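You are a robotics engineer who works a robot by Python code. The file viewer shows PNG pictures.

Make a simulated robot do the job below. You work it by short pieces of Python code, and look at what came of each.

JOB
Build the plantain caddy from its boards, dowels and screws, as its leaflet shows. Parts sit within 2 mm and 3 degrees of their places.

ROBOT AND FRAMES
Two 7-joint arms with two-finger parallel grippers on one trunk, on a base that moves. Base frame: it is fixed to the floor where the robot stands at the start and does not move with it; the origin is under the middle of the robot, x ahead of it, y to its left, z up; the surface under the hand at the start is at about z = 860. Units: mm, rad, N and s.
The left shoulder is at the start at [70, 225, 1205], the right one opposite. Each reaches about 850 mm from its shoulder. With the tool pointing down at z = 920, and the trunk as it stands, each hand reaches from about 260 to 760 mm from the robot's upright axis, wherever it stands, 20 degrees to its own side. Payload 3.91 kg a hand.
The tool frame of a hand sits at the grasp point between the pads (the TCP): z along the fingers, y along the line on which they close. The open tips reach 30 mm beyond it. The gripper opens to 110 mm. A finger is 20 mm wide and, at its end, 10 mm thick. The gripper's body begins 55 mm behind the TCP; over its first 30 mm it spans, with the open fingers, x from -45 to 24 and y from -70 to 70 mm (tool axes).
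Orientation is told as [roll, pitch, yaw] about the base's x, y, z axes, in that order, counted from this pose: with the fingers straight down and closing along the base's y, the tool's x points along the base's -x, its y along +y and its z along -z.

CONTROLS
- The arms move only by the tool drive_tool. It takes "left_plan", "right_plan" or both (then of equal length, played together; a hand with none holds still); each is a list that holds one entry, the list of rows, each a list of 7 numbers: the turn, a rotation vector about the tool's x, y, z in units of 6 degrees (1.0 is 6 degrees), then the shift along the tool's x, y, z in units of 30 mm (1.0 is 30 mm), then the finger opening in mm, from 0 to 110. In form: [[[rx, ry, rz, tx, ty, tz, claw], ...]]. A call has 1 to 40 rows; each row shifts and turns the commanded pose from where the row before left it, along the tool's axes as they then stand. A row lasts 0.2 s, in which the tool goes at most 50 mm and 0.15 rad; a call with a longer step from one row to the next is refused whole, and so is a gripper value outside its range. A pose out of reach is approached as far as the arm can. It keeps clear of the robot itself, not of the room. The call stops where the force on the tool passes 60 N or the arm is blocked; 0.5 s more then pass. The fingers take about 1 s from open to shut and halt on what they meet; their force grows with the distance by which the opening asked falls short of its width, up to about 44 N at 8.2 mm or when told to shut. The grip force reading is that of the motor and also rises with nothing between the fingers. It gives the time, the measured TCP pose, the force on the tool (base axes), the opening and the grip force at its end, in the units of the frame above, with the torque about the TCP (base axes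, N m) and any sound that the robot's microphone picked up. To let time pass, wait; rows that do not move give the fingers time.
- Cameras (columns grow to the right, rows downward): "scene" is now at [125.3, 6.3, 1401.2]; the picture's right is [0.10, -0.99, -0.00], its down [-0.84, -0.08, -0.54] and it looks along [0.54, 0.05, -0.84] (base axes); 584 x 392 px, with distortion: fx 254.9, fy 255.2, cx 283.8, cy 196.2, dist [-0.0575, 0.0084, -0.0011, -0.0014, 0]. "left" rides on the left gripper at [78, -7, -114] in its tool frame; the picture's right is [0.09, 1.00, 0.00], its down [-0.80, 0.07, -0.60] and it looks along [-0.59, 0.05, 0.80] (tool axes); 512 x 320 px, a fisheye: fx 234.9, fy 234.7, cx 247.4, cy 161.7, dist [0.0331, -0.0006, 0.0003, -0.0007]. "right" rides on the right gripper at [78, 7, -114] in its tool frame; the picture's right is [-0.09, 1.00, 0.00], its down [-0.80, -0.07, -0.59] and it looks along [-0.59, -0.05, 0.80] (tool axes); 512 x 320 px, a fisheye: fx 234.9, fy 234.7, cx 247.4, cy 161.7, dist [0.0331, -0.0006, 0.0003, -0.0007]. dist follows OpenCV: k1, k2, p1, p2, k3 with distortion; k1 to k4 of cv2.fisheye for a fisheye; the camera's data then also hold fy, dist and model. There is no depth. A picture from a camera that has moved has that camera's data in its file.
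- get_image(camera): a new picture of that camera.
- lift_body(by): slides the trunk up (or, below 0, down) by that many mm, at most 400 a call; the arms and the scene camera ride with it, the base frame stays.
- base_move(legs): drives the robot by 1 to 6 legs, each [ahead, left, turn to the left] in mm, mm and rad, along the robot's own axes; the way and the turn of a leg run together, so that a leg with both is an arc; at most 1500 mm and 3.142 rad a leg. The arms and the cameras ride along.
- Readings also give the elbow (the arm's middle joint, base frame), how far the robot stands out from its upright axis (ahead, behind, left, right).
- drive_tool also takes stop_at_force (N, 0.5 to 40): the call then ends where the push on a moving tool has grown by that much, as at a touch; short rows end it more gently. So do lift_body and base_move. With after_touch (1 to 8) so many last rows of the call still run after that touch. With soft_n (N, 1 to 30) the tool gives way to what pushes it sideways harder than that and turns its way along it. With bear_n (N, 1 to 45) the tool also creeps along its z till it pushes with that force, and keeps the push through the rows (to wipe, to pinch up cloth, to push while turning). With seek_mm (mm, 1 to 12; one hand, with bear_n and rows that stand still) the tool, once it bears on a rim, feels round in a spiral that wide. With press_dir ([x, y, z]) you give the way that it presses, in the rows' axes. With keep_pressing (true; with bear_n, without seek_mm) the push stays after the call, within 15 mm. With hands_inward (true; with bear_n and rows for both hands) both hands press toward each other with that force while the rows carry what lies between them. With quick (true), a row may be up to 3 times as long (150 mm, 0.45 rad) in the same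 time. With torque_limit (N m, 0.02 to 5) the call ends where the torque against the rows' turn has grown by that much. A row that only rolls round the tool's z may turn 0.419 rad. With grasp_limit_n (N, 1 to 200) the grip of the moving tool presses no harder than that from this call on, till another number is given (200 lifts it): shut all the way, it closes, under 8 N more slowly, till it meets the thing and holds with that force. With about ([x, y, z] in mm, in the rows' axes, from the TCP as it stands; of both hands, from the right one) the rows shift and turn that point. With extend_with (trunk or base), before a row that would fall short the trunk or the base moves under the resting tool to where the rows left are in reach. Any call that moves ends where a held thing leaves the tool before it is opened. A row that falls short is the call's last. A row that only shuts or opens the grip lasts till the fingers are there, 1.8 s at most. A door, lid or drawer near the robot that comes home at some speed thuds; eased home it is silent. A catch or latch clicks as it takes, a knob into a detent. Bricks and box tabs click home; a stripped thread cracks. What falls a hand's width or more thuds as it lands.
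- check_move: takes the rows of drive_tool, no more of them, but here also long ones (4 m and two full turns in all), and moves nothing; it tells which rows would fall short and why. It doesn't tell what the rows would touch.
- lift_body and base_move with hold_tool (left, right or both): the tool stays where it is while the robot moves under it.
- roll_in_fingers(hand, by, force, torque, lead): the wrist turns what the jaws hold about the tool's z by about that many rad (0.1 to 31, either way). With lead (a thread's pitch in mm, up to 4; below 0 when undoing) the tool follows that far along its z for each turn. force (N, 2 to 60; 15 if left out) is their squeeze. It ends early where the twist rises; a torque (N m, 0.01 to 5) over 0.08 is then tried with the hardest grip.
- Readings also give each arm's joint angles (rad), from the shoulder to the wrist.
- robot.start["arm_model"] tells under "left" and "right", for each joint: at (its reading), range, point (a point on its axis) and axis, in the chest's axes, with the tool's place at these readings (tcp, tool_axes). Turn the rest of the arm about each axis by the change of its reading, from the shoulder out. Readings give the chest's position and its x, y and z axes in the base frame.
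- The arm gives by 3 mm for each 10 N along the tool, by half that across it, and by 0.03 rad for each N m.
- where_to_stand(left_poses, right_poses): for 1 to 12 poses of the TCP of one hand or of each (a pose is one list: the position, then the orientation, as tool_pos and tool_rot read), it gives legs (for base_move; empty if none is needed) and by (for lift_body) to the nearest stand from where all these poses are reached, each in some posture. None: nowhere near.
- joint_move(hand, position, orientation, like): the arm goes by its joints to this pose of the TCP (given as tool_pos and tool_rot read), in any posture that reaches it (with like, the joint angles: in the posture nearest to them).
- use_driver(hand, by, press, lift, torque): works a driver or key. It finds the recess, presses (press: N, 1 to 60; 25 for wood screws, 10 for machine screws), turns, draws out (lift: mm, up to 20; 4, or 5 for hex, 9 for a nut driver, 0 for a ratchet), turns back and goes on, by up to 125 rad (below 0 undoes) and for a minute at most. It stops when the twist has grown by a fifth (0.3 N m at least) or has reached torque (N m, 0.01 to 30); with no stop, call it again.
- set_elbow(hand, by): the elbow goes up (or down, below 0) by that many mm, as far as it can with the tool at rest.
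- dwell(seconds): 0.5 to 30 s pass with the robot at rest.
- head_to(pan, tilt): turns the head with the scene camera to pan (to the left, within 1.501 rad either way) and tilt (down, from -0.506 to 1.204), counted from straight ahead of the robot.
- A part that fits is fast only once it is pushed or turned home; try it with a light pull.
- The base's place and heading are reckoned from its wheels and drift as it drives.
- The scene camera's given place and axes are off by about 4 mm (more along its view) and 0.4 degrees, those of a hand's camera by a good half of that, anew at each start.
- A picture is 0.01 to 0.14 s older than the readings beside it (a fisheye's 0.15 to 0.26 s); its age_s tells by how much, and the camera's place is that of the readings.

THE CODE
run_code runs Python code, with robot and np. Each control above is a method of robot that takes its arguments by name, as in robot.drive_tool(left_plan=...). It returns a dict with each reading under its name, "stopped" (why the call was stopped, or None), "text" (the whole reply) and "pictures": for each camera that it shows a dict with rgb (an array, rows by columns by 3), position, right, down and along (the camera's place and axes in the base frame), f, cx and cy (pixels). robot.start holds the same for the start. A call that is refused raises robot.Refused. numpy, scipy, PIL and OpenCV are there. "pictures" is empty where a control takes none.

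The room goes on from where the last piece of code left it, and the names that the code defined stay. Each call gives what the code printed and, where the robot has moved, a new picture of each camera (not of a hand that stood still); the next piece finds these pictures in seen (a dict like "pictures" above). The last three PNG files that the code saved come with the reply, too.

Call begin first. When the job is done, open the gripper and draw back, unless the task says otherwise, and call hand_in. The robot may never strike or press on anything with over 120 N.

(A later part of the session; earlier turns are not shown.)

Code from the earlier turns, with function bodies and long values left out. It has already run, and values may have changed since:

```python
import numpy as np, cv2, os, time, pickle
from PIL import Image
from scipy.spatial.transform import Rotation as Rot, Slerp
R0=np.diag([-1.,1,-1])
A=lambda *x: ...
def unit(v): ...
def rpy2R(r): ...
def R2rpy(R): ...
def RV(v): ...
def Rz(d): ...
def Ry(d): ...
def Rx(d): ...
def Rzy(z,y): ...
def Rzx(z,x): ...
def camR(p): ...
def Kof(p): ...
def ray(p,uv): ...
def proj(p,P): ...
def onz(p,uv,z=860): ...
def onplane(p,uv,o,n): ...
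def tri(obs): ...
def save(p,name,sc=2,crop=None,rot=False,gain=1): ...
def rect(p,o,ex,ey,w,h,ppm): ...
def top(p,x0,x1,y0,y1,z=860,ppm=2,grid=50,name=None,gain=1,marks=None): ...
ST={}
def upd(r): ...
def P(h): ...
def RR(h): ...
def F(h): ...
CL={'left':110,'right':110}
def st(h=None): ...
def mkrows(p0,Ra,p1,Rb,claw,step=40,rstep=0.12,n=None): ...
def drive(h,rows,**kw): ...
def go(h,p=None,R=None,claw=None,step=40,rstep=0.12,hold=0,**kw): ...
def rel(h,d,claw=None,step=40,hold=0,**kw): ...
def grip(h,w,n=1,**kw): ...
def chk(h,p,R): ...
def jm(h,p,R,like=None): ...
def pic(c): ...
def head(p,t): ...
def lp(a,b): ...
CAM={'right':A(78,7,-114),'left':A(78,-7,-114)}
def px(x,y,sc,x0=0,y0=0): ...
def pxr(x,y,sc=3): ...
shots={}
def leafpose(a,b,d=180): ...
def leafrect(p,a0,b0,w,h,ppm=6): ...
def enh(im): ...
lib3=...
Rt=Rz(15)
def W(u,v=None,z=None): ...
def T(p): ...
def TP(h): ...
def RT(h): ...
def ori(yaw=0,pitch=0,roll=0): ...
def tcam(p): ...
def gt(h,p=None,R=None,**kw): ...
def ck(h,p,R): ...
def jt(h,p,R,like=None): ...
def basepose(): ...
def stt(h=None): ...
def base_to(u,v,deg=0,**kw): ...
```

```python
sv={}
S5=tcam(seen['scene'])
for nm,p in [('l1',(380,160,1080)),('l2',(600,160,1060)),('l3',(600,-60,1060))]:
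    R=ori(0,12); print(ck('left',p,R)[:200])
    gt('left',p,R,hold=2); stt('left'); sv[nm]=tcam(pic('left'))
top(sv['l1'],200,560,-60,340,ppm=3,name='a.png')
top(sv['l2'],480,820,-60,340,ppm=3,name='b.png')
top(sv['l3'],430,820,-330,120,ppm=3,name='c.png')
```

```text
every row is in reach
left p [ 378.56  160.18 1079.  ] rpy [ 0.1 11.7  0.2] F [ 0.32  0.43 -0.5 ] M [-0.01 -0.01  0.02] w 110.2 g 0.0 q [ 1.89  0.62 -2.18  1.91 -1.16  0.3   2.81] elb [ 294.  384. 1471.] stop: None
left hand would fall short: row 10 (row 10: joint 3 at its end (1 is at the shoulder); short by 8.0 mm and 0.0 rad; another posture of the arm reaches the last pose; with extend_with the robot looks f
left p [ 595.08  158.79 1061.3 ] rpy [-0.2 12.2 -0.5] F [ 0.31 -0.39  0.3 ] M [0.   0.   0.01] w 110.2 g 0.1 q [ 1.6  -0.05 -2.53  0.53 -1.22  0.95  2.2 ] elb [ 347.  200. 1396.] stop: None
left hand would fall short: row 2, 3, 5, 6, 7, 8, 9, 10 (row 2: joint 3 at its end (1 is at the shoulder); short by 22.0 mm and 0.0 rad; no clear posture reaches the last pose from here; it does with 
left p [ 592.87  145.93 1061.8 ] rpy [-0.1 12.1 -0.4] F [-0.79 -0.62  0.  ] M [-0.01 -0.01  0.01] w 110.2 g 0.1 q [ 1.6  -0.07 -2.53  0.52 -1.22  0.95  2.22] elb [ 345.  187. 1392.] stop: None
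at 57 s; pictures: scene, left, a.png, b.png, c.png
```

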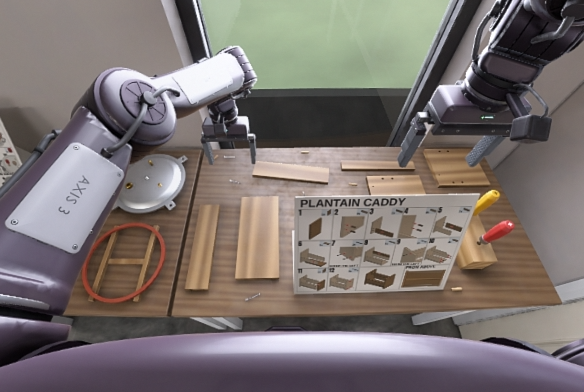

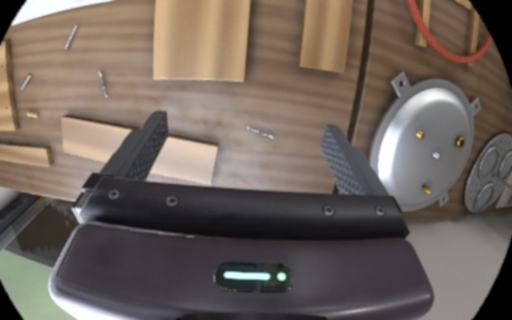

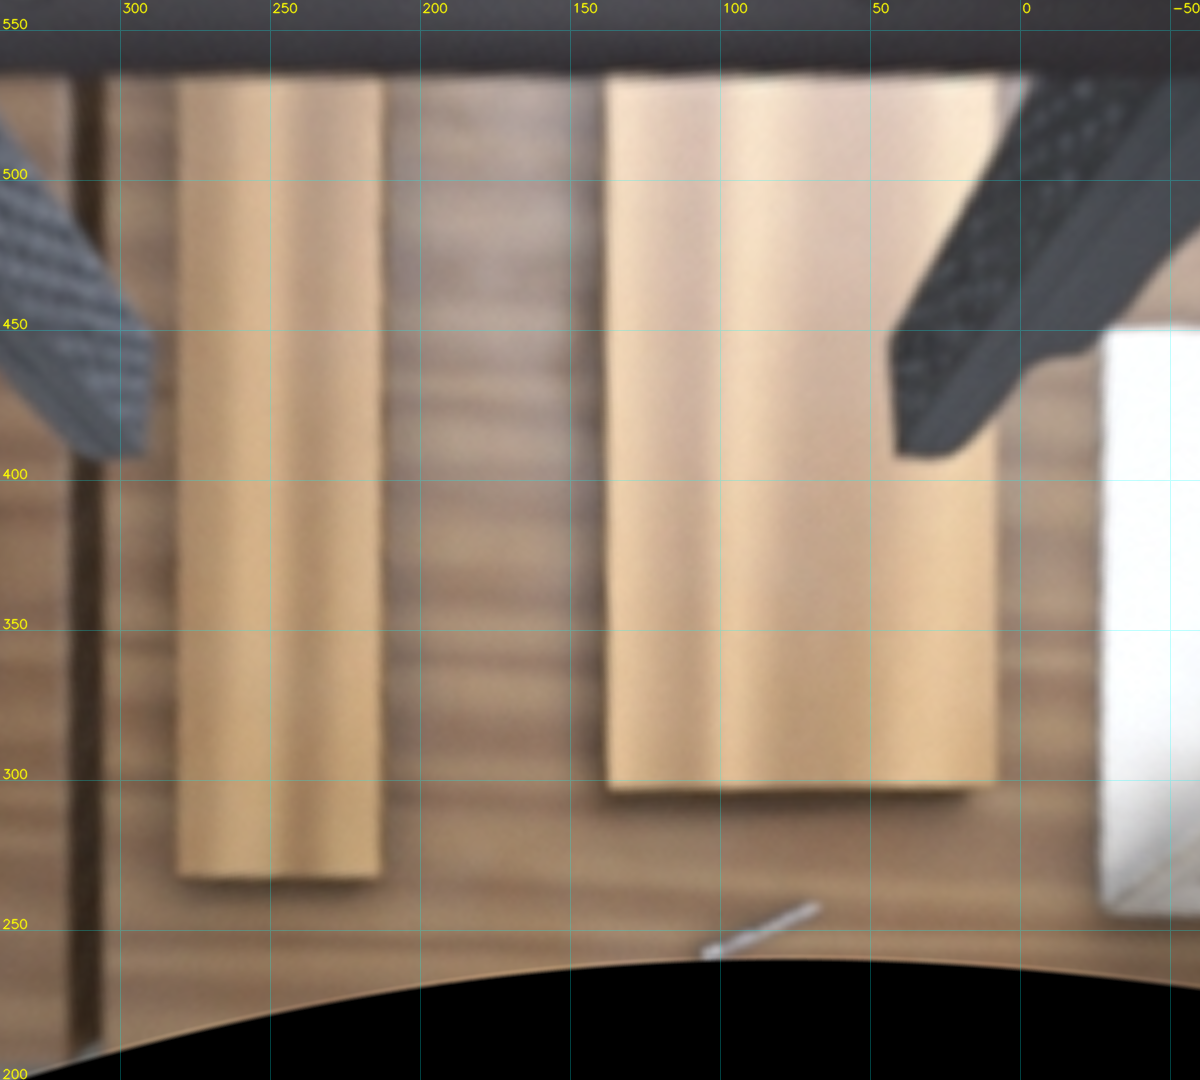

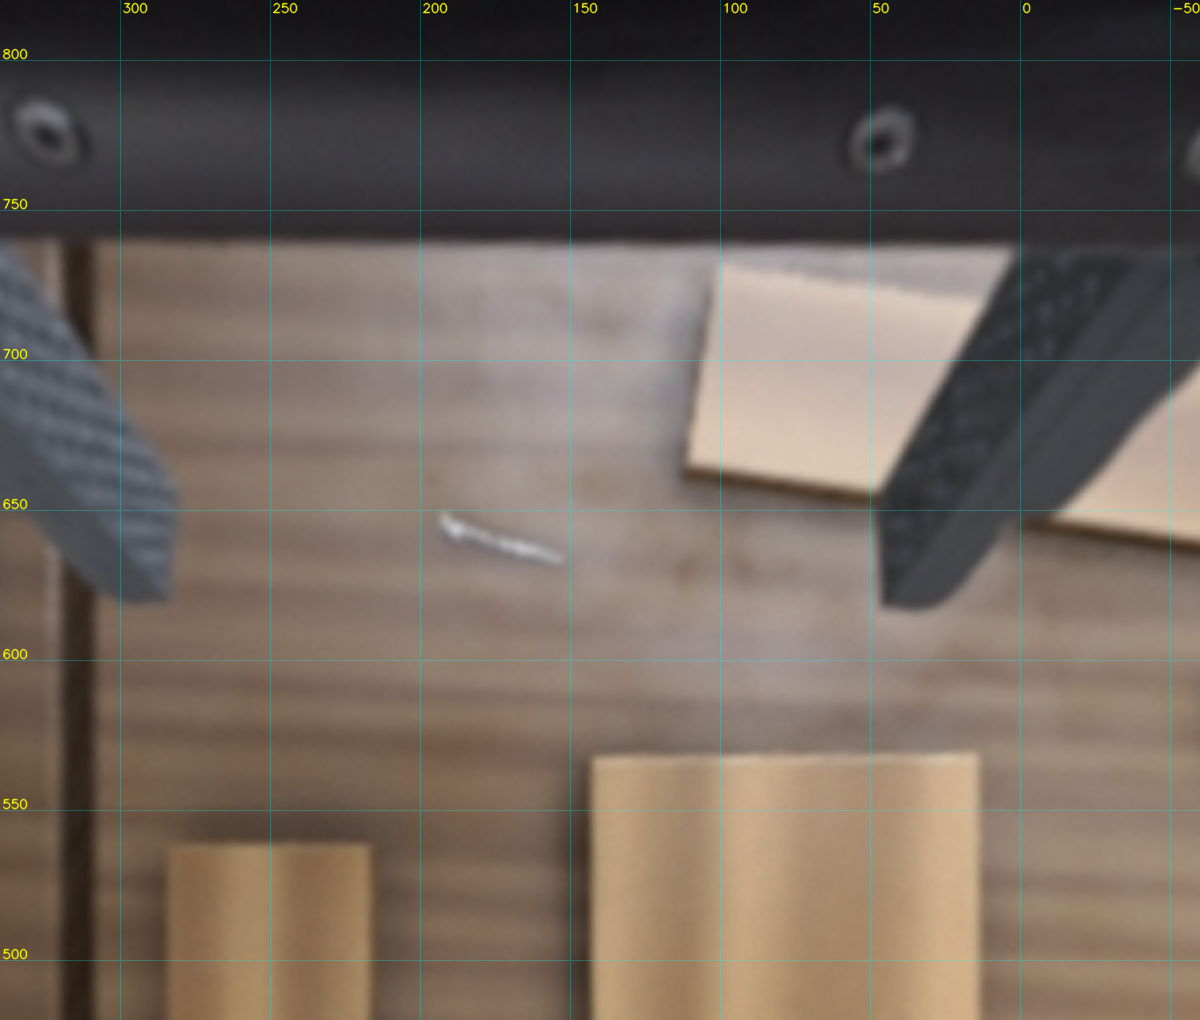

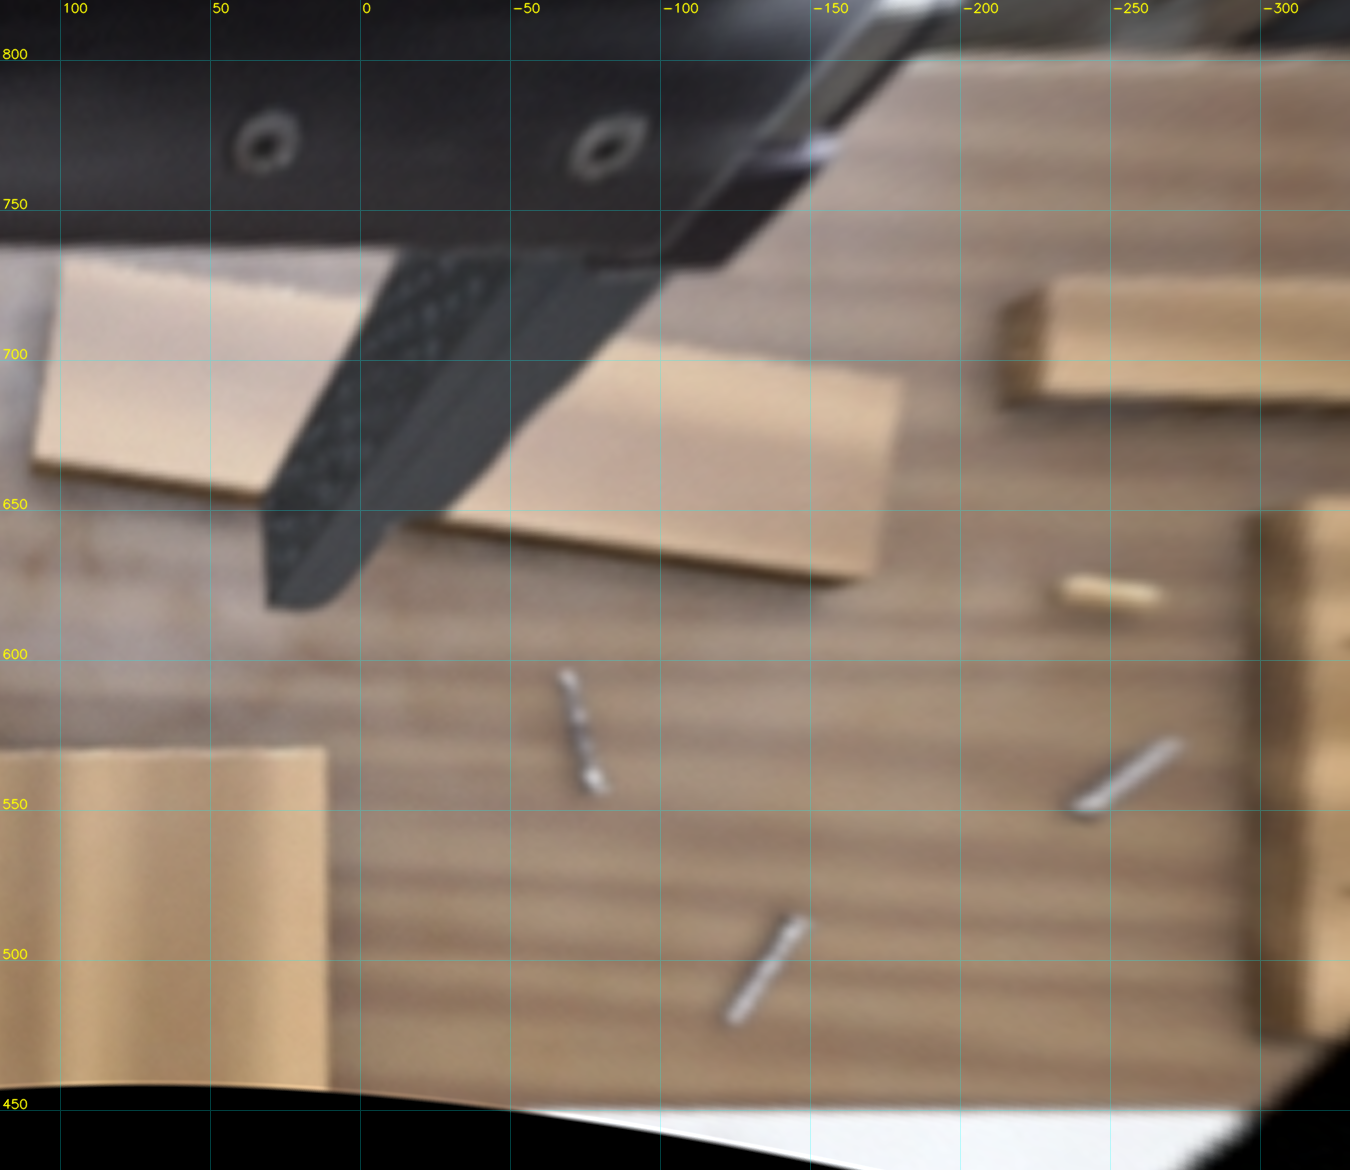

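```python
lib4=r'''
AM=robot.start['arm_model']
def chestT():
    return T(ST['chest position']), Rt.T@np.array(ST['chest axes']).T
def _rod(a,t):
    K=np.array([[0,-a[2],a[1]],[a[2],0,-a[0]],[-a[1],a[0],0]]); return np.eye(3)+np.sin(t)*K+(1-np.cos(t))*K@K
_AM={h:dict(at=A(AM[h]['at']),pt=A(AM[h]['point']),ax=np.array([unit(a) for a in AM[h]['axis']]),tcp=A(AM[h]['tcp']),R=A(AM[h]['tool_axes']).T,rg=A(AM[h]['range'])) for h in('left','right')}
def fk(h,q,chest=None,full=False):
    m=_AM[h]; c,Rc=chestT() if chest is None else chest
    R=Rc.copy(); t=c.copy(); pts=[]; axs=[]
    for i in range(7):
        pts.append(R@m['pt'][i]+t); axs.append(R@m['ax'][i])
        Ri=_rod(m['ax'][i],q[i]-m['at'][i]); t=t+R@(m['pt'][i]-Ri@m['pt'][i]); R=R@Ri
    p=R@m['tcp']+t; Rr=R@m['R']
    return (p,Rr,np.array(pts),np.array(axs)) if full else (p,Rr)
def Q(h): return A(ST[h+'_joint angles'])
def ik(h,p,R,q0,chest=None,it=60,marg=0.03,center=0.0):
    m=_AM[h]; q=np.array(q0,float); lo=m['rg'][:,0]+marg; hi=m['rg'][:,1]-marg; q=np.clip(q,lo,hi); mid=(lo+hi)/2; hw=(hi-lo)/2
    chest=chestT() if chest is None else chest
    for k in range(it):
        pp,Rr,pts,axs=fk(h,q,chest,True)
        e=np.r_[(p-pp)/300,Rot.from_matrix(R@Rr.T).as_rotvec()]
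        J=np.r_[np.cross(axs,pp-pts).T/300,axs.T]
        w=np.ones(7)
        for rep in range(2):
            Jw=J*w; Ji=Jw.T@np.linalg.inv(Jw@Jw.T+1e-3*np.eye(6)); dq=w*(Ji@e)
            w=np.where(((q<=lo+1e-6)&(dq<0))|((q>=hi-1e-6)&(dq>0)),0,w)
        if center and k<it-8:
            g=-((q-mid)/hw)**7; nv=np.linalg.svd(J)[2][-1]; dq=dq+center*nv*(nv@g)
        s=np.abs(dq).max(); dq*=min(1,0.4/max(s,1e-9)); q=np.clip(q+dq,lo,hi)
        if not center and np.linalg.norm(e)<1e-3: break
    return q,np.linalg.norm(e)*300
def margin(h,q):
    rg=_AM[h]['rg']; return np.minimum(q-rg[:,0],rg[:,1]-q).min()
def chest_at(u,v,z,deg=0): return (Rz(deg)@A(5,0,0)+A(u,v,z),Rz(deg))
def iks(h,p,R,chest=None,n=24,seed=0,show=False):
    rg=_AM[h]['rg']; rs=np.random.RandomState(seed); out=[]
    for i in range(n):
        q0=Q(h) if i==0 else rs.uniform(rg[:,0],rg[:,1])
        q,e=ik(h,A(p),R,q0,chest,it=50,center=0.5)
        if e<2 and not any(np.abs(q-o[1]).max()<0.35 for o in out): out.append((margin(h,q),q,fk(h,q,chest,True)[2][3]))
    out.sort(key=lambda o:-o[0])
    if show:
        for o in out: print('  m%.2f'%o[0],o[1],'elb',np.round(o[2]))
    return out
'''
open('lib4.py','w').write(lib4); exec(lib4)
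for h in('left','right'):
    p,R,pts,axs=fk(h,Q(h),full=True); print(p-TP(h),Rot.from_matrix(R.T@RT(h)).as_rotvec(),pts[3],T(ST[h+'_elbow']))
    print(np.linalg.norm(np.diff(np.r_[pts,[p]],axis=0),axis=1))
p,R,pts,axs=fk('left',np.zeros(7),(np.zeros(3),np.eye(3)),True); print(pts,axs,p,R)
p,R,pts,axs=fk('right',np.zeros(7),(np.zeros(3),np.eye(3)),True); print(pts,axs,p,R)
t=time.time(); iks('left',(550,150,900),ori(),chest_at(0,0,1200),show=True); print(time.time()-t)
gt('left',(420,160,1200),ori()); stt('left')
```

```text
[-0.98  0.97  2.23] [0. 0. 0.] [ 350.2   189.14 1395.02] [ 345.49  187.47 1392.5 ]
[ 70.    90.06 210.92 285.67  75.    55.   135.  ]
[-3.71  2.13  0.86] [0. 0. 0.] [ 159.07 -454.91 1565.36] [ 154.46 -457.47 1562.4 ]
[ 70.    89.98 210.95 285.68  74.99  55.   135.  ]
[[  65.5   155.7     0.3 ]
 [  65.53  225.7     0.23]
 [  65.86  225.57  -89.83]
 [  86.63  225.42 -299.72]
 [  67.7   225.24 -584.75]
 [  67.97  225.16 -659.74]
 [  68.16  225.21 -714.74]] [[ 0. -1.  0.]
 [ 1. -0.  0.]
 [-0.  0.  1.]
 [-0. -1.  0.]
 [ 1. -0.  0.]
 [-0. -1.  0.]
 [-0.  0.  1.]] [  68.67  225.23 -849.74] [[-1.  0.  0.]
 [ 0.  1. -0.]
 [-0. -0. -1.]]
[[  65.5  -154.3     0.5 ]
 [  65.48 -224.3     0.6 ]
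 [  65.81 -224.32  -89.38]
 [  86.62 -224.52 -299.3 ]
 [  67.69 -224.64 -584.34]
 [  67.95 -224.67 -659.34]
 [  68.14 -224.76 -714.34]] [[ 0. -1.  0.]
 [-1.  0. -0.]
 [ 0. -0. -1.]
 [ 0. -1.  0.]
 [-1. -0. -0.]
 [ 0. -1.  0.]
 [ 0. -0. -1.]] [  68.64 -224.87 -849.34] [[-1. -0.  0.]
 [-0.  1. -0.]
 [-0. -0. -1.]]
  m0.20 [ 1.74  0.45 -1.98  1.39 -1.27  0.22  2.51] elb [ 346.  338. 1241.]
1.538830041885376
left p [ 420.19  160.62 1200.5 ] rpy [-0.2  0.2  0.4] F [ 0.33 -0.3   0.  ] M [0.01 0.05 0.  ] w 110.2 g 0.1 q [ 2.16  0.68 -2.08  1.99 -1.28  0.37  2.83] elb [ 257.  399. 1530.] stop: None
at 59 s; pictures: scene, left
```

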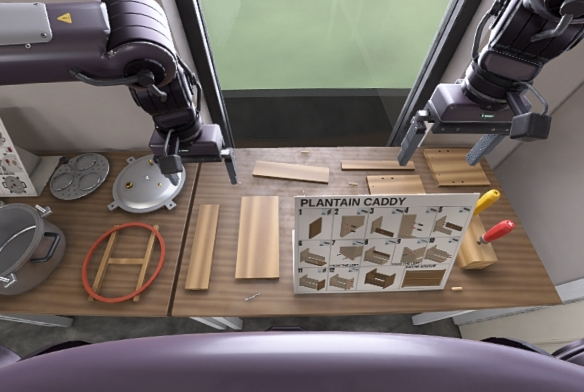

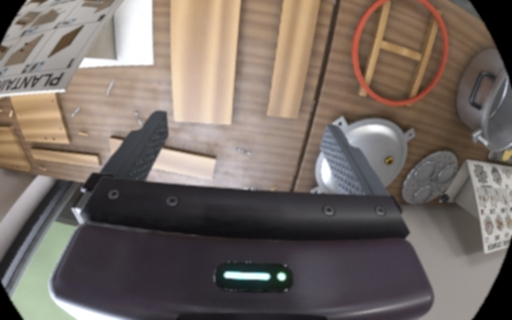

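```python
base_to(-10,-250); stt('right')
def safe_go(h,p,R,**kw):
    t=ck(h,p,R)
    if 'every row' not in t: print('NOT MOVED:',t[:400]); return None
    return gt(h,p,R,**kw)
for nm,p,R in [('r1',(600,-400,1230),ori(0,0)),('r2',(600,-600,1230),ori(0,0)),('r3',(420,-580,1230),ori(0,10))]:
    if safe_go('right',p,R,hold=2): stt('right'); sv[nm]=tcam(pic('right'))
S6=tcam(pic('scene'))
if 'r1' in sv: top(sv['r1'],430,830,-600,-130,ppm=3,name='a.png')
if 'r2' in sv: top(sv['r2'],430,830,-800,-350,ppm=3,name='b.png')
if 'r3' in sv: top(sv['r3'],200,600,-800,-350,ppm=3,name='c.png')
```

```text
base [  -9.69 -251.77   -0.73] None
right p [ 391.24 -516.56 1297.8 ] rpy [ 0.3 -0.3 -0.2] F [ 0.24 -0.27 -0.5 ] M [-0.02  0.01 -0.02] w 110.3 g 0.1 q [ 2.61  0.91 -2.25  2.08 -1.47  0.59  2.56] elb [ 164. -708. 1565.] stop: None
right p [ 595.78 -396.1  1232.8 ] rpy [0.2 0.1 0.1] F [-0.17 -0.26  0.3 ] M [0.04 0.01 0.  ] w 110.3 g 0.1 q [ 2.1   0.18 -2.3   1.14 -1.22  0.72  2.45] elb [ 321. -524. 1542.] stop: None
right p [ 603.4  -600.64 1228.4 ] rpy [-0.3  0.1  0.2] F [ 0.07 -0.12  0.4 ] M [ 0.02 -0.04  0.01] w 110.3 g 0.1 q [ 2.11  0.46 -2.5   1.03 -1.25  0.74  2.02] elb [ 297. -603. 1530.] stop: None
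right p [ 420.08 -581.23 1231.4 ] rpy [-0.2 10.  -0.1] F [-0.21 -1.18 -1.  ] M [ 0.02 -0.04 -0.03] w 110.3 g 0.0 q [ 2.41  0.89 -2.4   1.81 -1.48  0.55  2.25] elb [ 197. -704. 1539.] stop: None
at 69 s; pictures: scene, right, left, a.png, b.png, c.png
```

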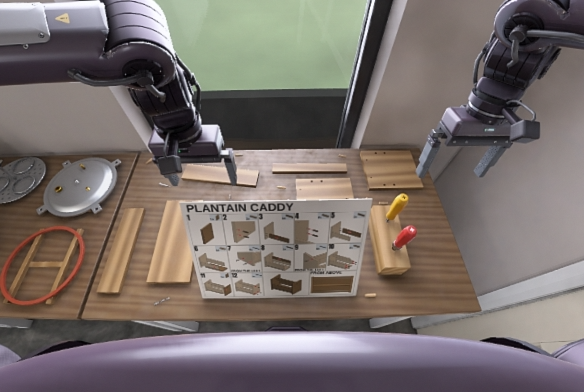

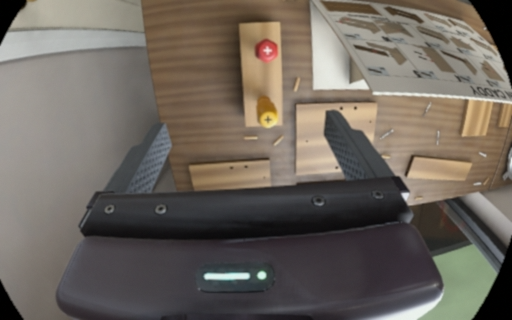

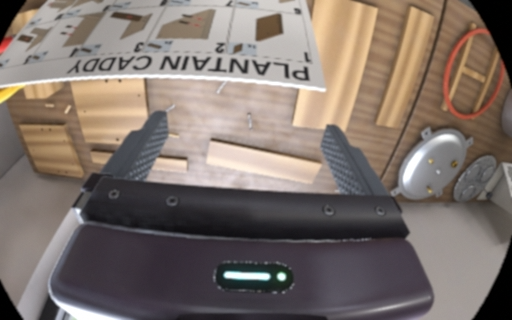

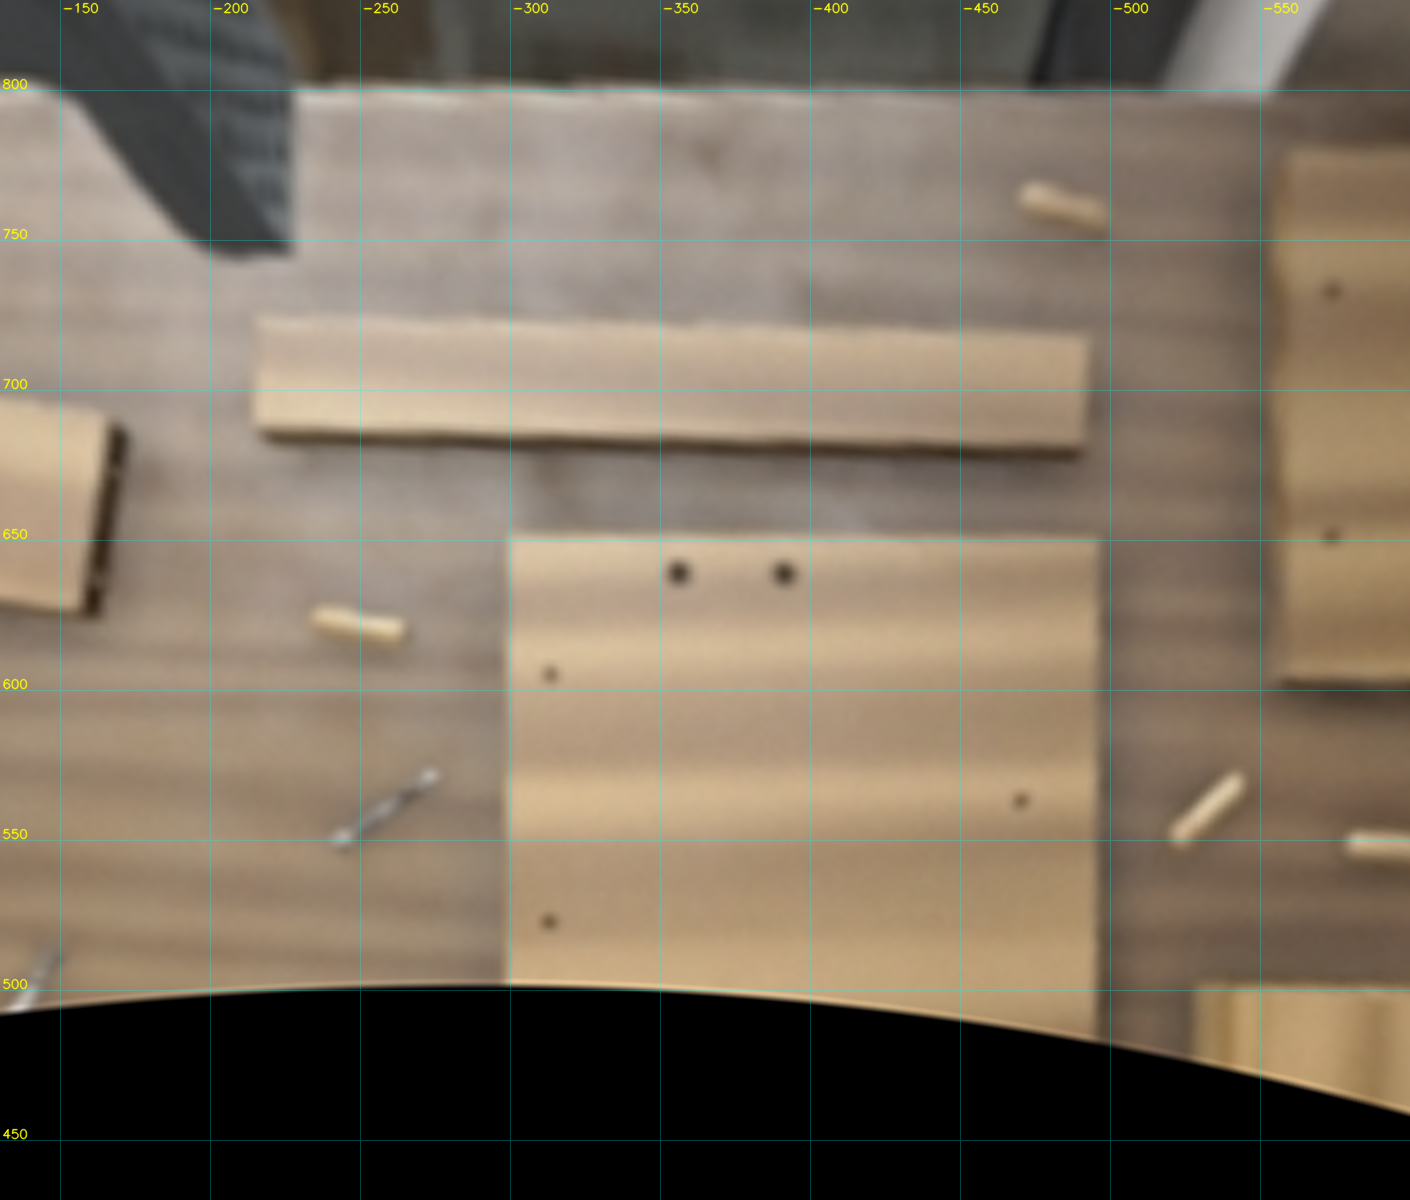

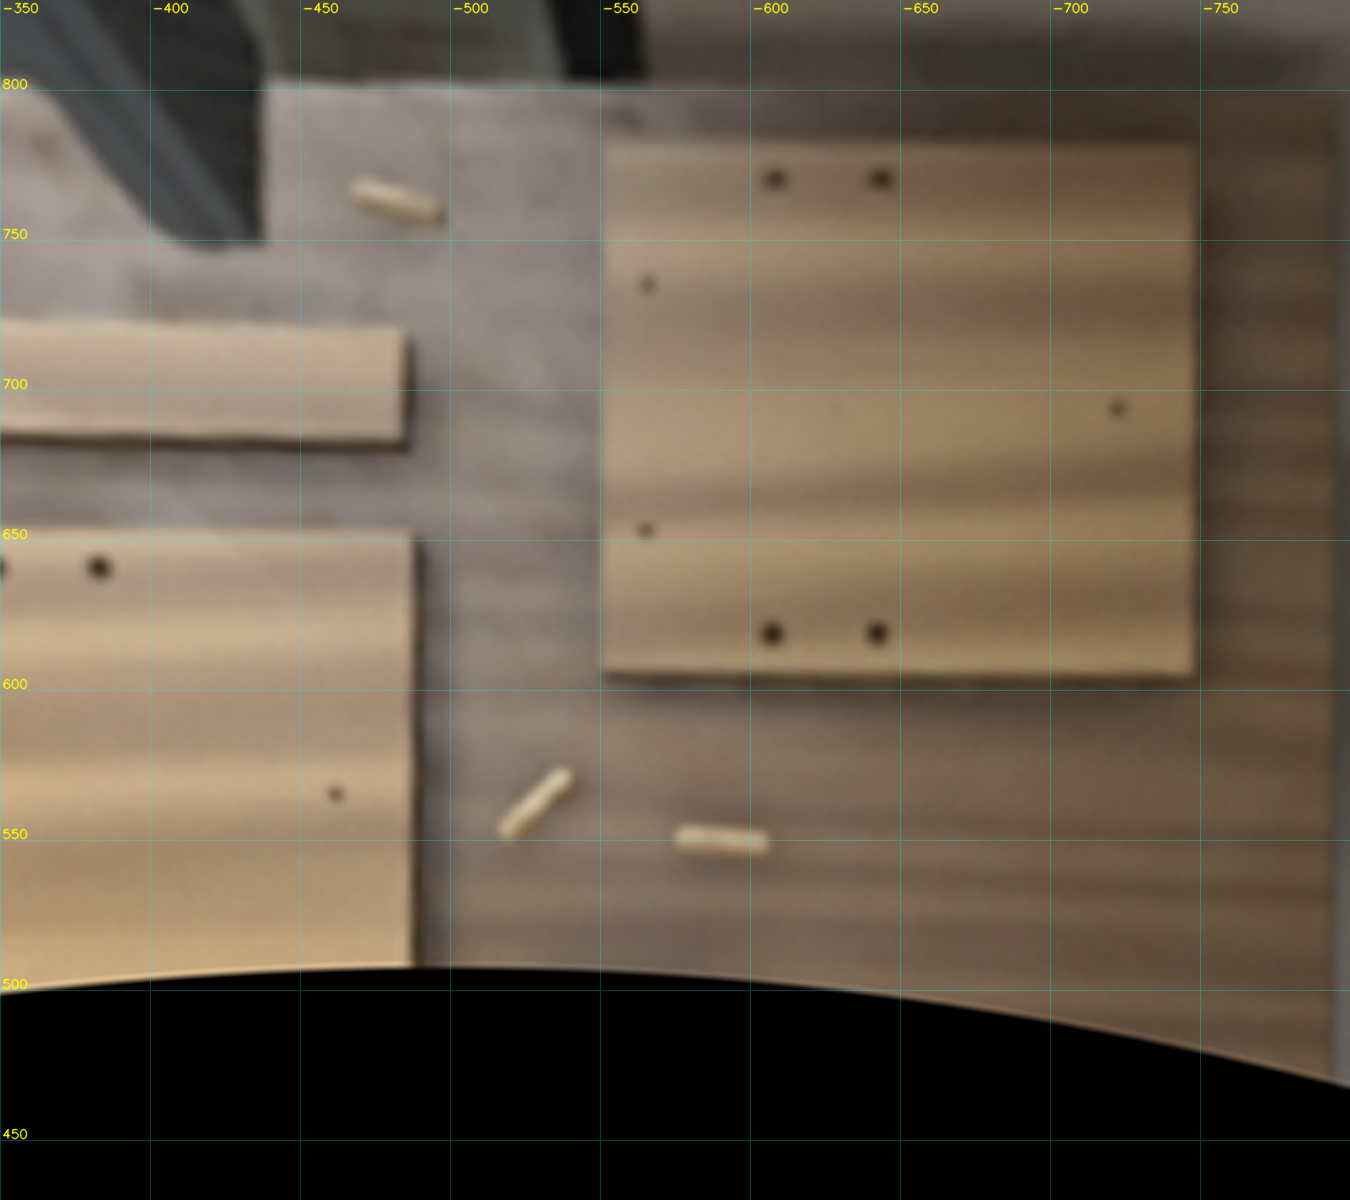

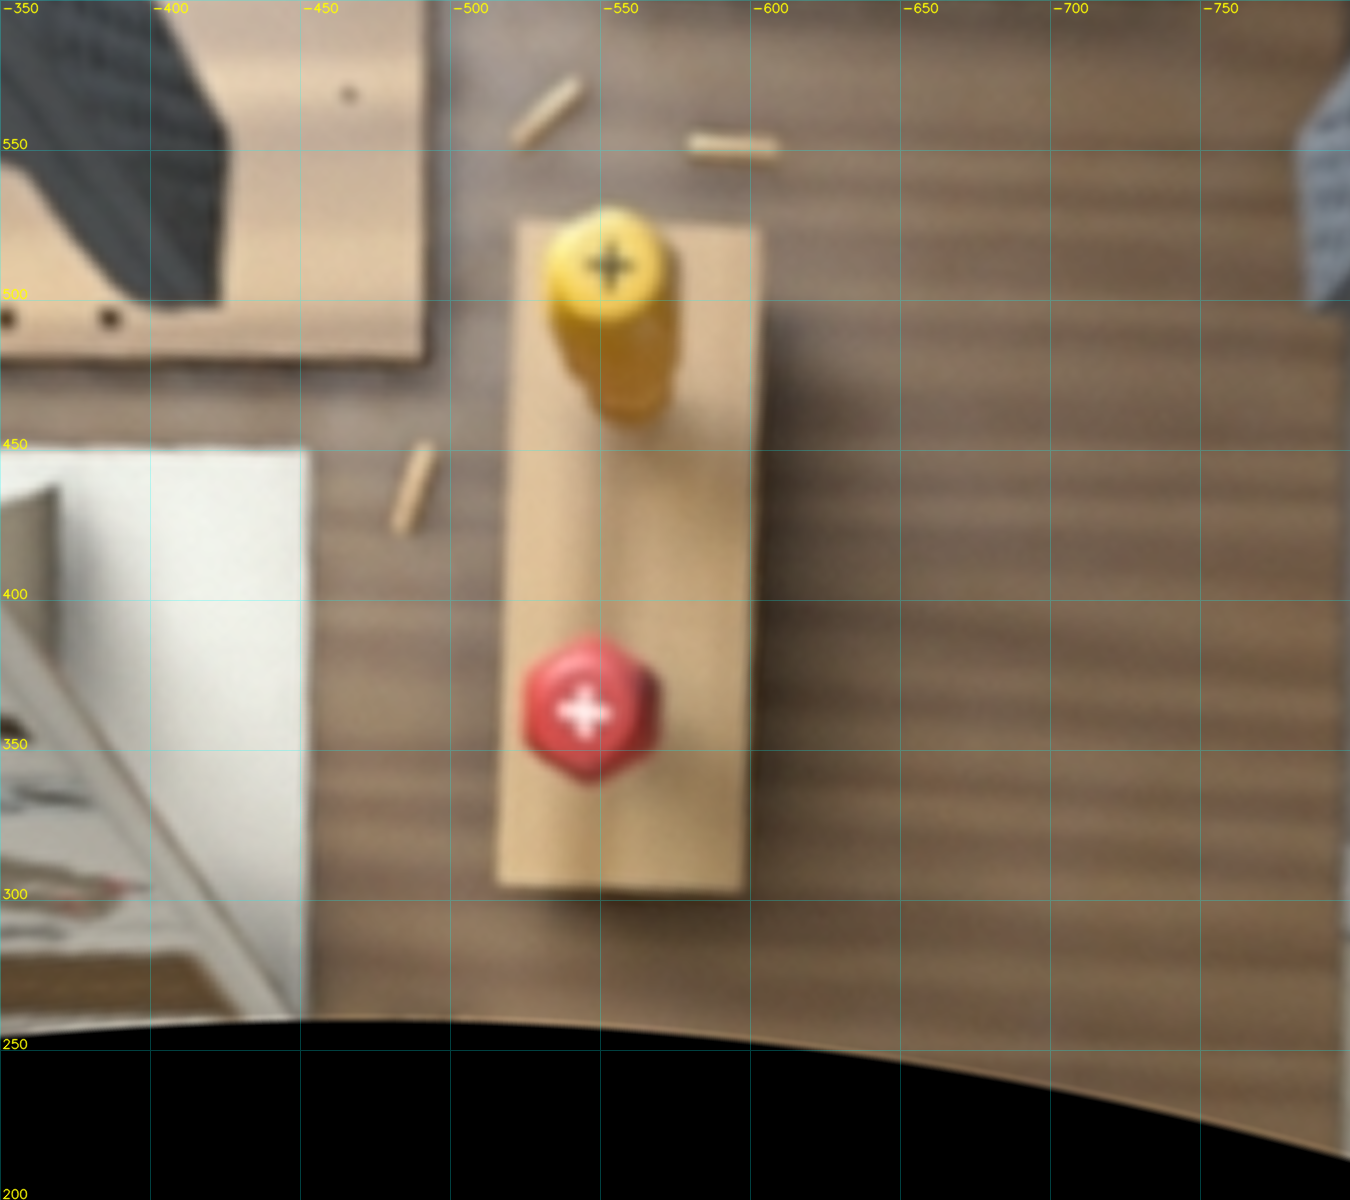

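```python
gt('left',TP('left')+A(0,0,70),ori())
gt('right',(560,-450,1250),ori())
L_=[]
for i in range(6):
    grip('right',110,2); L_.append(np.r_[TP('right'),np.degrees(R2rpy(RT('right'))),ST['clock']])
print(np.array(L_))
L_=[]
for i in range(6):
    drive('right',[[0,0,0,0,0.5,0,110],[0,0,0,0,-0.5,0,110],[0,0,0,0,0,0,110]]); p=tcam(pic('right'))
    L_.append(np.r_[TP('right'),np.degrees(R2rpy(RT('right'))),RT('right').T@(p['position']-TP('right')),ST['clock']])
print(np.array(L_))
print(RT('right').T@camR(p))
print(ST['text'])
```

```text
[[ 563.87 -450.28 1249.4    -0.06    0.29    0.01   73.4 ]
 [ 563.77 -450.26 1249.4    -0.06    0.29    0.01   73.8 ]
 [ 563.77 -450.26 1249.4    -0.06    0.29    0.01   74.3 ]
 [ 563.77 -450.26 1249.4    -0.06    0.29    0.01   74.8 ]
 [ 563.77 -450.26 1249.4    -0.06    0.29    0.01   75.3 ]
 [ 563.77 -450.26 1249.4    -0.06    0.29    0.01   75.8 ]]
[[ 562.63 -447.57 1249.3    -0.06    0.29    0.01   78.81    5.44 -114.71   77.  ]
 [ 560.29 -448.6  1251.     -0.06    0.29    0.01   76.03    6.87 -112.53   78.1 ]
 [ 560.78 -447.9  1249.3    -0.06    0.29    0.01   79.68    5.26 -114.81   79.7 ]
 [ 560.2  -448.16 1252.1     0.      0.29    0.01   76.64    5.49 -113.32   80.8 ]
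 [ 561.23 -448.95 1250.1     0.      0.29    0.01   78.11    6.61 -114.61   81.6 ]
 [ 561.74 -448.57 1249.6    -0.      0.29   -0.1    77.28    6.12 -114.62   82.5 ]]
[[-0.09 -0.8  -0.59]
 [ 1.   -0.07 -0.05]
 [-0.   -0.6   0.8 ]]
clock: 82.5
left_tool_pos: [437.3, 18.0, 1269.9]
left_tool_rot: [0.003, 0.001, 0.264]
left_force: [0.9, -0.4, 0.4]
left_moment: [-0.01, 0.02, 0.01]
left_gripper_width: 110.2
left_grasp_force: 0.0
left_joint angles: [2.37, 0.649, -2.098, 1.979, -1.326, 0.557, 2.813]
left_elbow: [198.1, 194.7, 1573.3]
right_tool_pos: [658.7, -287.9, 1249.6]
right_tool_rot: [0.0, 0.005, 0.26]
right_force: [-0.6, -0.8, 0.4]
right_moment: [0.04, 0.02, 0.0]
right_gripper_width: 110.3
right_grasp_force: 0.0
right_joint angles: [2.18, 0.396, -2.246, 1.354, -1.295, 0.63, 2.419]
right_elbow: [435.5, -485.8, 1553.2]
right joints allow a turn about the tool's z of: [0.524, -5.585]
trunk travel left (down, up): [-897.0, 43.0]
robot x, y, heading: [55.7, -245.6, 0.249]
stands out: [628.0, 265.0, 468.0, 408.0]
chest position: [59.9, -247.4, 1401.6]
chest axes: [[0.9681, 0.2505, -0.0043], [-0.2505, 0.9681, 0.0005], [0.0043, 0.0006, 1.0]]
head pan, tilt: [-0.002, 0.998]
at 83 s; pictures: scene, right, left
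```

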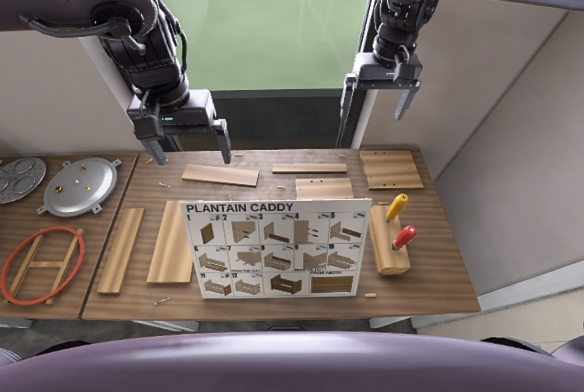

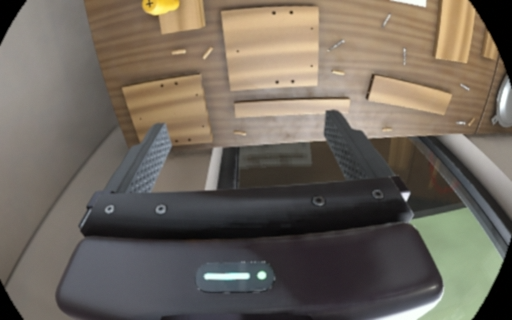

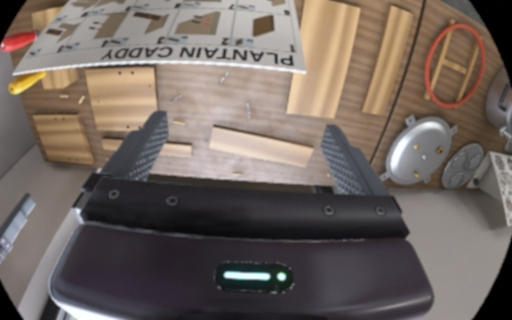

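```python
def gray(p): return cv2.cvtColor(p['rgb'] if isinstance(p,dict) else p,cv2.COLOR_RGB2GRAY).astype(np.float32)
def shift(a,b,box):
    x0,y0,x1,y1=box; M=np.eye(2,3,dtype=np.float32)
    cc,M=cv2.findTransformECC(gray(a)[y0:y1,x0:x1],gray(b)[y0:y1,x0:x1],M,cv2.MOTION_TRANSLATION,(3,100,1e-6),None,1); return M[:,2]
ref=pic('right'); box=(200,5,330,100)
for rows in ([[0,0,0,0,0.5,0,110],[0,0,0,0,-0.5,0,110]],[[0,0,0,0,-0.5,0,110],[0,0,0,0,0.5,0,110]],[[0,0,0,0.5,0,0,110],[0,0,0,-0.5,0,0,110]],[[0,0,0,-0.5,0,0,110],[0,0,0,0.5,0,0,110]],[[0,0,0,0,1/30,0,110]],[[0,0,0,0,1/30,0,110]],[[0,0,0,0,-1/30,0,110]],[[0,0,0,0,-1/30,0,110]]):
    drive('right',rows+[[0,0,0,0,0,0,110]]*2); p=pic('right'); print(shift(ref,p,box)*490/235, TP('right'),T(p['position']),np.degrees(Rot.from_matrix(camR(p)@camR(ref).T).as_rotvec()),ST['clock'])
p2=pic('right'); print(np.std(gray(p2)-gray(p)), p2['position']-p['position'])
```

```text
[0.51 1.53] [ 559.02 -447.12 1248.8 ] [ 482.55 -439.67 1364.  ] [0.05 0.04 0.02] 83.9
[0.09 2.09] [ 559.1  -446.83 1250.8 ] [ 483.11 -441.07 1365.  ] [-0.    0.05 -0.1 ] 85.0
[0.03 1.55] [ 560.4 -447.8 1249.4] [ 483.62 -439.13 1365.2 ] [ 0.05 -0.02 -0.06] 86.4
[0.56 1.23] [ 560.59 -447.85 1249.3 ] [ 483.84 -439.09 1365.1 ] [-0.01  0.   -0.06] 87.5
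[0.07 1.33] [ 560.45 -447.61 1249.8 ] [ 483.82 -438.77 1365.6 ] [-0.01  0.02 -0.06] 88.1
[-1.08  1.41] [ 560.29 -445.49 1249.9 ] [ 482.17 -439.16 1364.6 ] [-0.01  0.08 -0.  ] 88.8
[-0.46  1.57] [ 559.71 -446.48 1249.5 ] [ 483.5  -440.76 1365.5 ] [-0.15 -0.01 -0.01] 89.5
[1.21 1.69] [ 559.69 -448.13 1249.5 ] [ 483.35 -440.92 1364.2 ] [ 0.02  0.03 -0.05] 90.2
6.189706 [0. 0. 0.]
at 90 s; pictures: scene
```

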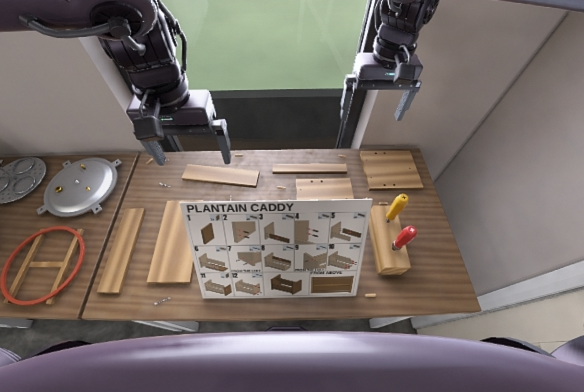

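```python
lib5=r'''
# everything below works in the table frame (u,v,z)
EST={}
def meas(h): return TP(h),RT(h)
def sync(h=None):
    for hh in ([h] if h else ['left','right']): EST[hh]=list(meas(hh))
def E(h): return EST[h][0].copy()
def ER(h): return EST[h][1].copy()
def rvec(R): return Rot.from_matrix(R).as_rotvec()
def fuse(h,g=0.35):
    p,R=meas(h); d=p-EST[h][0]; w=rvec(R@EST[h][1].T)
    if np.linalg.norm(d)>6 or np.linalg.norm(w)>0.025: g=1
    EST[h]=[EST[h][0]+g*d,RV(g*w)@EST[h][1]]
def apply_rows(p,R,rows):
    for r in rows:
        p=p+R@(A(r[3:6])*30); R=R@RV(np.radians(A(r[:3])*6))
    return p,R
LAST={}
def run(plans,g=0.35,quiet=False,**kw):
    n=len(list(plans.values())[0])
    for i in range(0,n,40):
        r=upd(robot.drive_tool(**{h+'_plan':[rows[i:i+40]] for h,rows in plans.items()},**kw)); LAST['r']=r
        for h,rows in plans.items():
            EST[h]=list(apply_rows(*EST[h],rows[i:i+40])); CL[h]=rows[i:i+40][-1][6]
            mv_=any(np.any(np.abs(x[:6])>0) for x in map(np.array,rows[i:i+40]))
            if r['stopped'] or 'bear_n' in kw or 'soft_n' in kw or 'about' in kw: sync(h)
            elif mv_: fuse(h,g)
        ex=extra(r)
        if ex and not quiet: print('  >>',ex)
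        if r['stopped']: break
    return r
_SK=('clock','left_','right_','trunk travel','robot x','stands out','chest ','head pan','right joints allow','left joints allow')
def extra(r): return ' | '.join(l for l in r['text'].split('\n') if l.strip() and not l.startswith(_SK))[:600]
# obstacles as sample points
def _grid(o,a,b,n,m): return np.array([A(o)+A(a)*i+A(b)*j for i in np.linspace(0,1,n) for j in np.linspace(0,1,m)])
OBS={'leaf':np.r_[_grid((252,-26,860),(0,-428,0),(153,0,272),24,16),_grid((440,-115,860),(-185,0,0),(-55,0,230),2,12)[:12],_grid((440,-365,860),(-185,0,0),(-55,0,230),2,12)[:12]],
     'drv':np.r_[_grid((360,-570,930),(0,30,0),(0,0,150),2,9),_grid((450,-572,930),(0,30,0),(0,0,150),2,9),_grid((310,-595,925),(0,75,0),(195,0,0),4,8)],
     'wall':np.r_[_grid((805,-950,860),(0,1600,0),(0,0,900),55,30),_grid((-300,-945,860),(1100,0,0),(0,0,900),35,30)]}
def _segd(Pn,a,b):
    d=b-a; t=np.clip((Pn-a)@d/(d@d),0,1); return np.linalg.norm(Pn-a-t[:,None]*d,axis=1)
def _boxd(L,lo,hi): return np.linalg.norm(np.maximum(np.maximum(A(lo)-L,L-A(hi)),0),axis=1)
def clear(h,q,p=None,R=None,chest=None,w=110):
    pp,Rr,pts,ax=fk(h,q,chest,True); p=pp if p is None else p; R=Rr if R is None else R; best=(1e9,'')
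    sy=7 if h=='right' else -7
    for k,Pn in OBS.items():
        L=(Pn-p)@R
        ds={'upper':_segd(Pn,pts[1],pts[3]).min()-58,'fore':_segd(Pn,pts[3],pts[4]).min()-48,'wrist':min(_segd(Pn,pts[4],pts[5]).min(),_segd(Pn,pts[5],pts[6]).min())-45,
            'body':_boxd(L,(-45,-72,-135),(28,72,-55)).min(),'cam':_boxd(L,(30,sy-25,-145),(102,sy+25,-92)).min(),'fing':_boxd(L,(-10,-w/2-18,-55),(10,w/2+18,30)).min()}
        n=min(ds,key=ds.get)
        if ds[n]<best[0]: best=(round(float(ds[n])),k+'/'+n)
    return best
def sim(h,p1,R1,n=8,w=110):
    p0,Ra=EST[h]; rv=rvec(Ra.T@R1); q=Q(h); worst=(1e9,''); ch=chestT()
    for t in np.linspace(0,1,n+1)[1:]:
        p=p0+(A(p1)-p0)*t; R=Ra@RV(rv*t); q,e=ik(h,p,R,q,ch,it=25); c=clear(h,q,p,R,ch,w)
        if c[0]<worst[0]: worst=c
    return worst
class Abort(Exception): pass
def mv(h,p=None,R=None,claw=None,step=40,rstep=0.12,hold=0,minc=20,check=True,**kw):
    p=E(h) if p is None else A(p); R=ER(h) if R is None else R; c=CL[h] if claw is None else claw
    rows=mkrows(E(h),ER(h),p,R,c,step,rstep)
    if check:
        t=robot.check_move(**{h+'_plan':[rows if len(rows)<=40 else mkrows(E(h),ER(h),p,R,c,n=40)]})['text']
        if 'every row' not in t: raise Abort('reach: '+t[:420])
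        s=sim(h,p,R,w=max(c,CL[h]))
        if s[0]<minc: raise Abort('clearance %s'%(s,))
    r=run({h:rows+[[0,0,0,0,0,0,c]]*hold},**kw)
    if r['stopped'] and 'stop_at_force' not in kw and 'torque_limit' not in kw: raise Abort('stopped: '+str(r['stopped']))
    return r
def dv(h,d,claw=None,step=40,hold=0,check=False,**kw): return mv(h,E(h)+A(d),None,claw,step,hold=hold,check=check,**kw)
def gr(h,w,n=1,**kw): return run({h:[[0,0,0,0,0,0,float(w)]]*n},**kw)
def jmv(h,p,R,like=None):
    r=jt(h,p,R,like); EST[h]=[A(p),R]; fuse(h,0.5); return r
def lift(by,**kw):
    r=upd(robot.lift_body(by=float(by),**kw)); sync()
    if r['stopped']: print('lift stopped',r['stopped'])
    return r
def chestz(): return ST['chest position'][2]
def bmove(u,v,deg=0,**kw):
    r=base_to(u,v,deg,**kw); sync(); return r
def s_(h=None):
    for hh in ([h] if h else ['left','right']):
        print(hh[0].upper(),TP(hh).round(1),'rpy',np.round(np.degrees(R2rpy(RT(hh))),1),'F',T(F(hh)).round(1),'M',T(ST[hh+'_moment']),'w',ST[hh+'_gripper_width'],'g',ST[hh+'_grasp_force'],'q',Q(hh),clear(hh,Q(hh),w=CL[hh]))
MOUNT={}
def snap(c,n=3):
    ps=[pic(c) for i in range(n)]; q=tcam(ps[-1]); q['rgb']=np.clip(np.mean([x['rgb'].astype(float) for x in ps],axis=0)+.5,0,255).astype(np.uint8); q['name']=c
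    q['raw']=(q['position'].copy(),camR(q))
    if c in('left','right'):
        q['est']=(E(c),ER(c)); q['meas']=meas(c); q['w']=ST[c+'_gripper_width']
        if c in MOUNT: setcam(q)
    return q
def toolof(q):
    c=q['name']; t0,M0=NOM[c]; Rc=q['raw'][1]@M0.T
    Rm=RV(0.33*rvec(Rc@q['meas'][1].T))@q['meas'][1]; Rm=RV(0.3*rvec(q['est'][1]@Rm.T))@Rm
    pc=q['raw'][0]-Rm@t0
    return 0.4*pc+0.25*q['meas'][0]+0.35*q['est'][0],Rm
def setcam(q,tool=None):
    p,R=toolof(q) if tool is None else tool; t,M=MOUNT[q['name']]; Rc=R@M; q['tool']=(p,R)
    q['position']=p+R@t; q['right'],q['down'],q['along']=Rc[:,0],Rc[:,1],Rc[:,2]; return q
def intool(q):
    o=dict(q); t,M=MOUNT[q['name']]; o['position']=t; o['right'],o['down'],o['along']=M[:,0],M[:,1],M[:,2]; return o
'''
open('lib5.py','w').write(lib5); exec(lib5); sync()
NOM={}
for h in('left','right'):
    p=robot.start['pictures'][h]; Rr=rpy2R(robot.start[h+'_tool_rot']); print(h,Rr.T@(p['position']-A(robot.start[h+'_tool_pos'])),rvec(Rr.T@camR(p)))
    Ms=[RT(h).T@camR(tcam(pic(h))),Rr.T@camR(p)]
    NOM[h]=(CAM[h].copy(),Rot.from_matrix(Ms).mean().as_matrix()); print(np.round(NOM[h][1],4).tolist())
print(ck('right',(480,-300,1300),Rzx((0,1,0),(0,0,1))))
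print(ck('right',(480,-300,1300),Rzx((0,1,0),(-1,0,0))))
s_()
```

```text
left [  76.93   -5.77 -113.52] [-0.51 -0.47  1.43]
[[0.0859, -0.8009, -0.5925], [0.9963, 0.0684, 0.052], [-0.0012, -0.5948, 0.8039]]
right [  77.01    6.44 -113.79] [-0.48 -0.53  1.6 ]
[[-0.0902, -0.8009, -0.592], [0.9959, -0.0733, -0.0526], [-0.0013, -0.5943, 0.8042]]
right hand would fall short: row 6, 7, 8, 9, 10 (row 6: joint 5, 7 at its end (1 is at the shoulder); short by 4.0 mm and 0.035 rad; another posture of the arm reaches the last pose; with extend_with the robot looks for a place from which the rows are in reach)
every row is in reach
L [ 427.4  -94.9 1269.6] rpy [0.1 0.1 0.2] F [-0.2  0.1  0. ] M [-0.01  0.    0.02] w 110.2 g 0.0 q [ 2.37  0.65 -2.1   1.98 -1.33  0.56  2.81] (110, 'leaf/fing')
R [ 559.7 -448.1 1249.5] rpy [-0.1  0.3  0. ] F [ 0.3  0.5 -0.7] M [ 0.   -0.02  0.02] w 110.3 g 0.1 q [ 2.18  0.4  -2.24  1.36 -1.3   0.62  2.42] (167, 'leaf/fing')
at 90 s; pictures: scene
```

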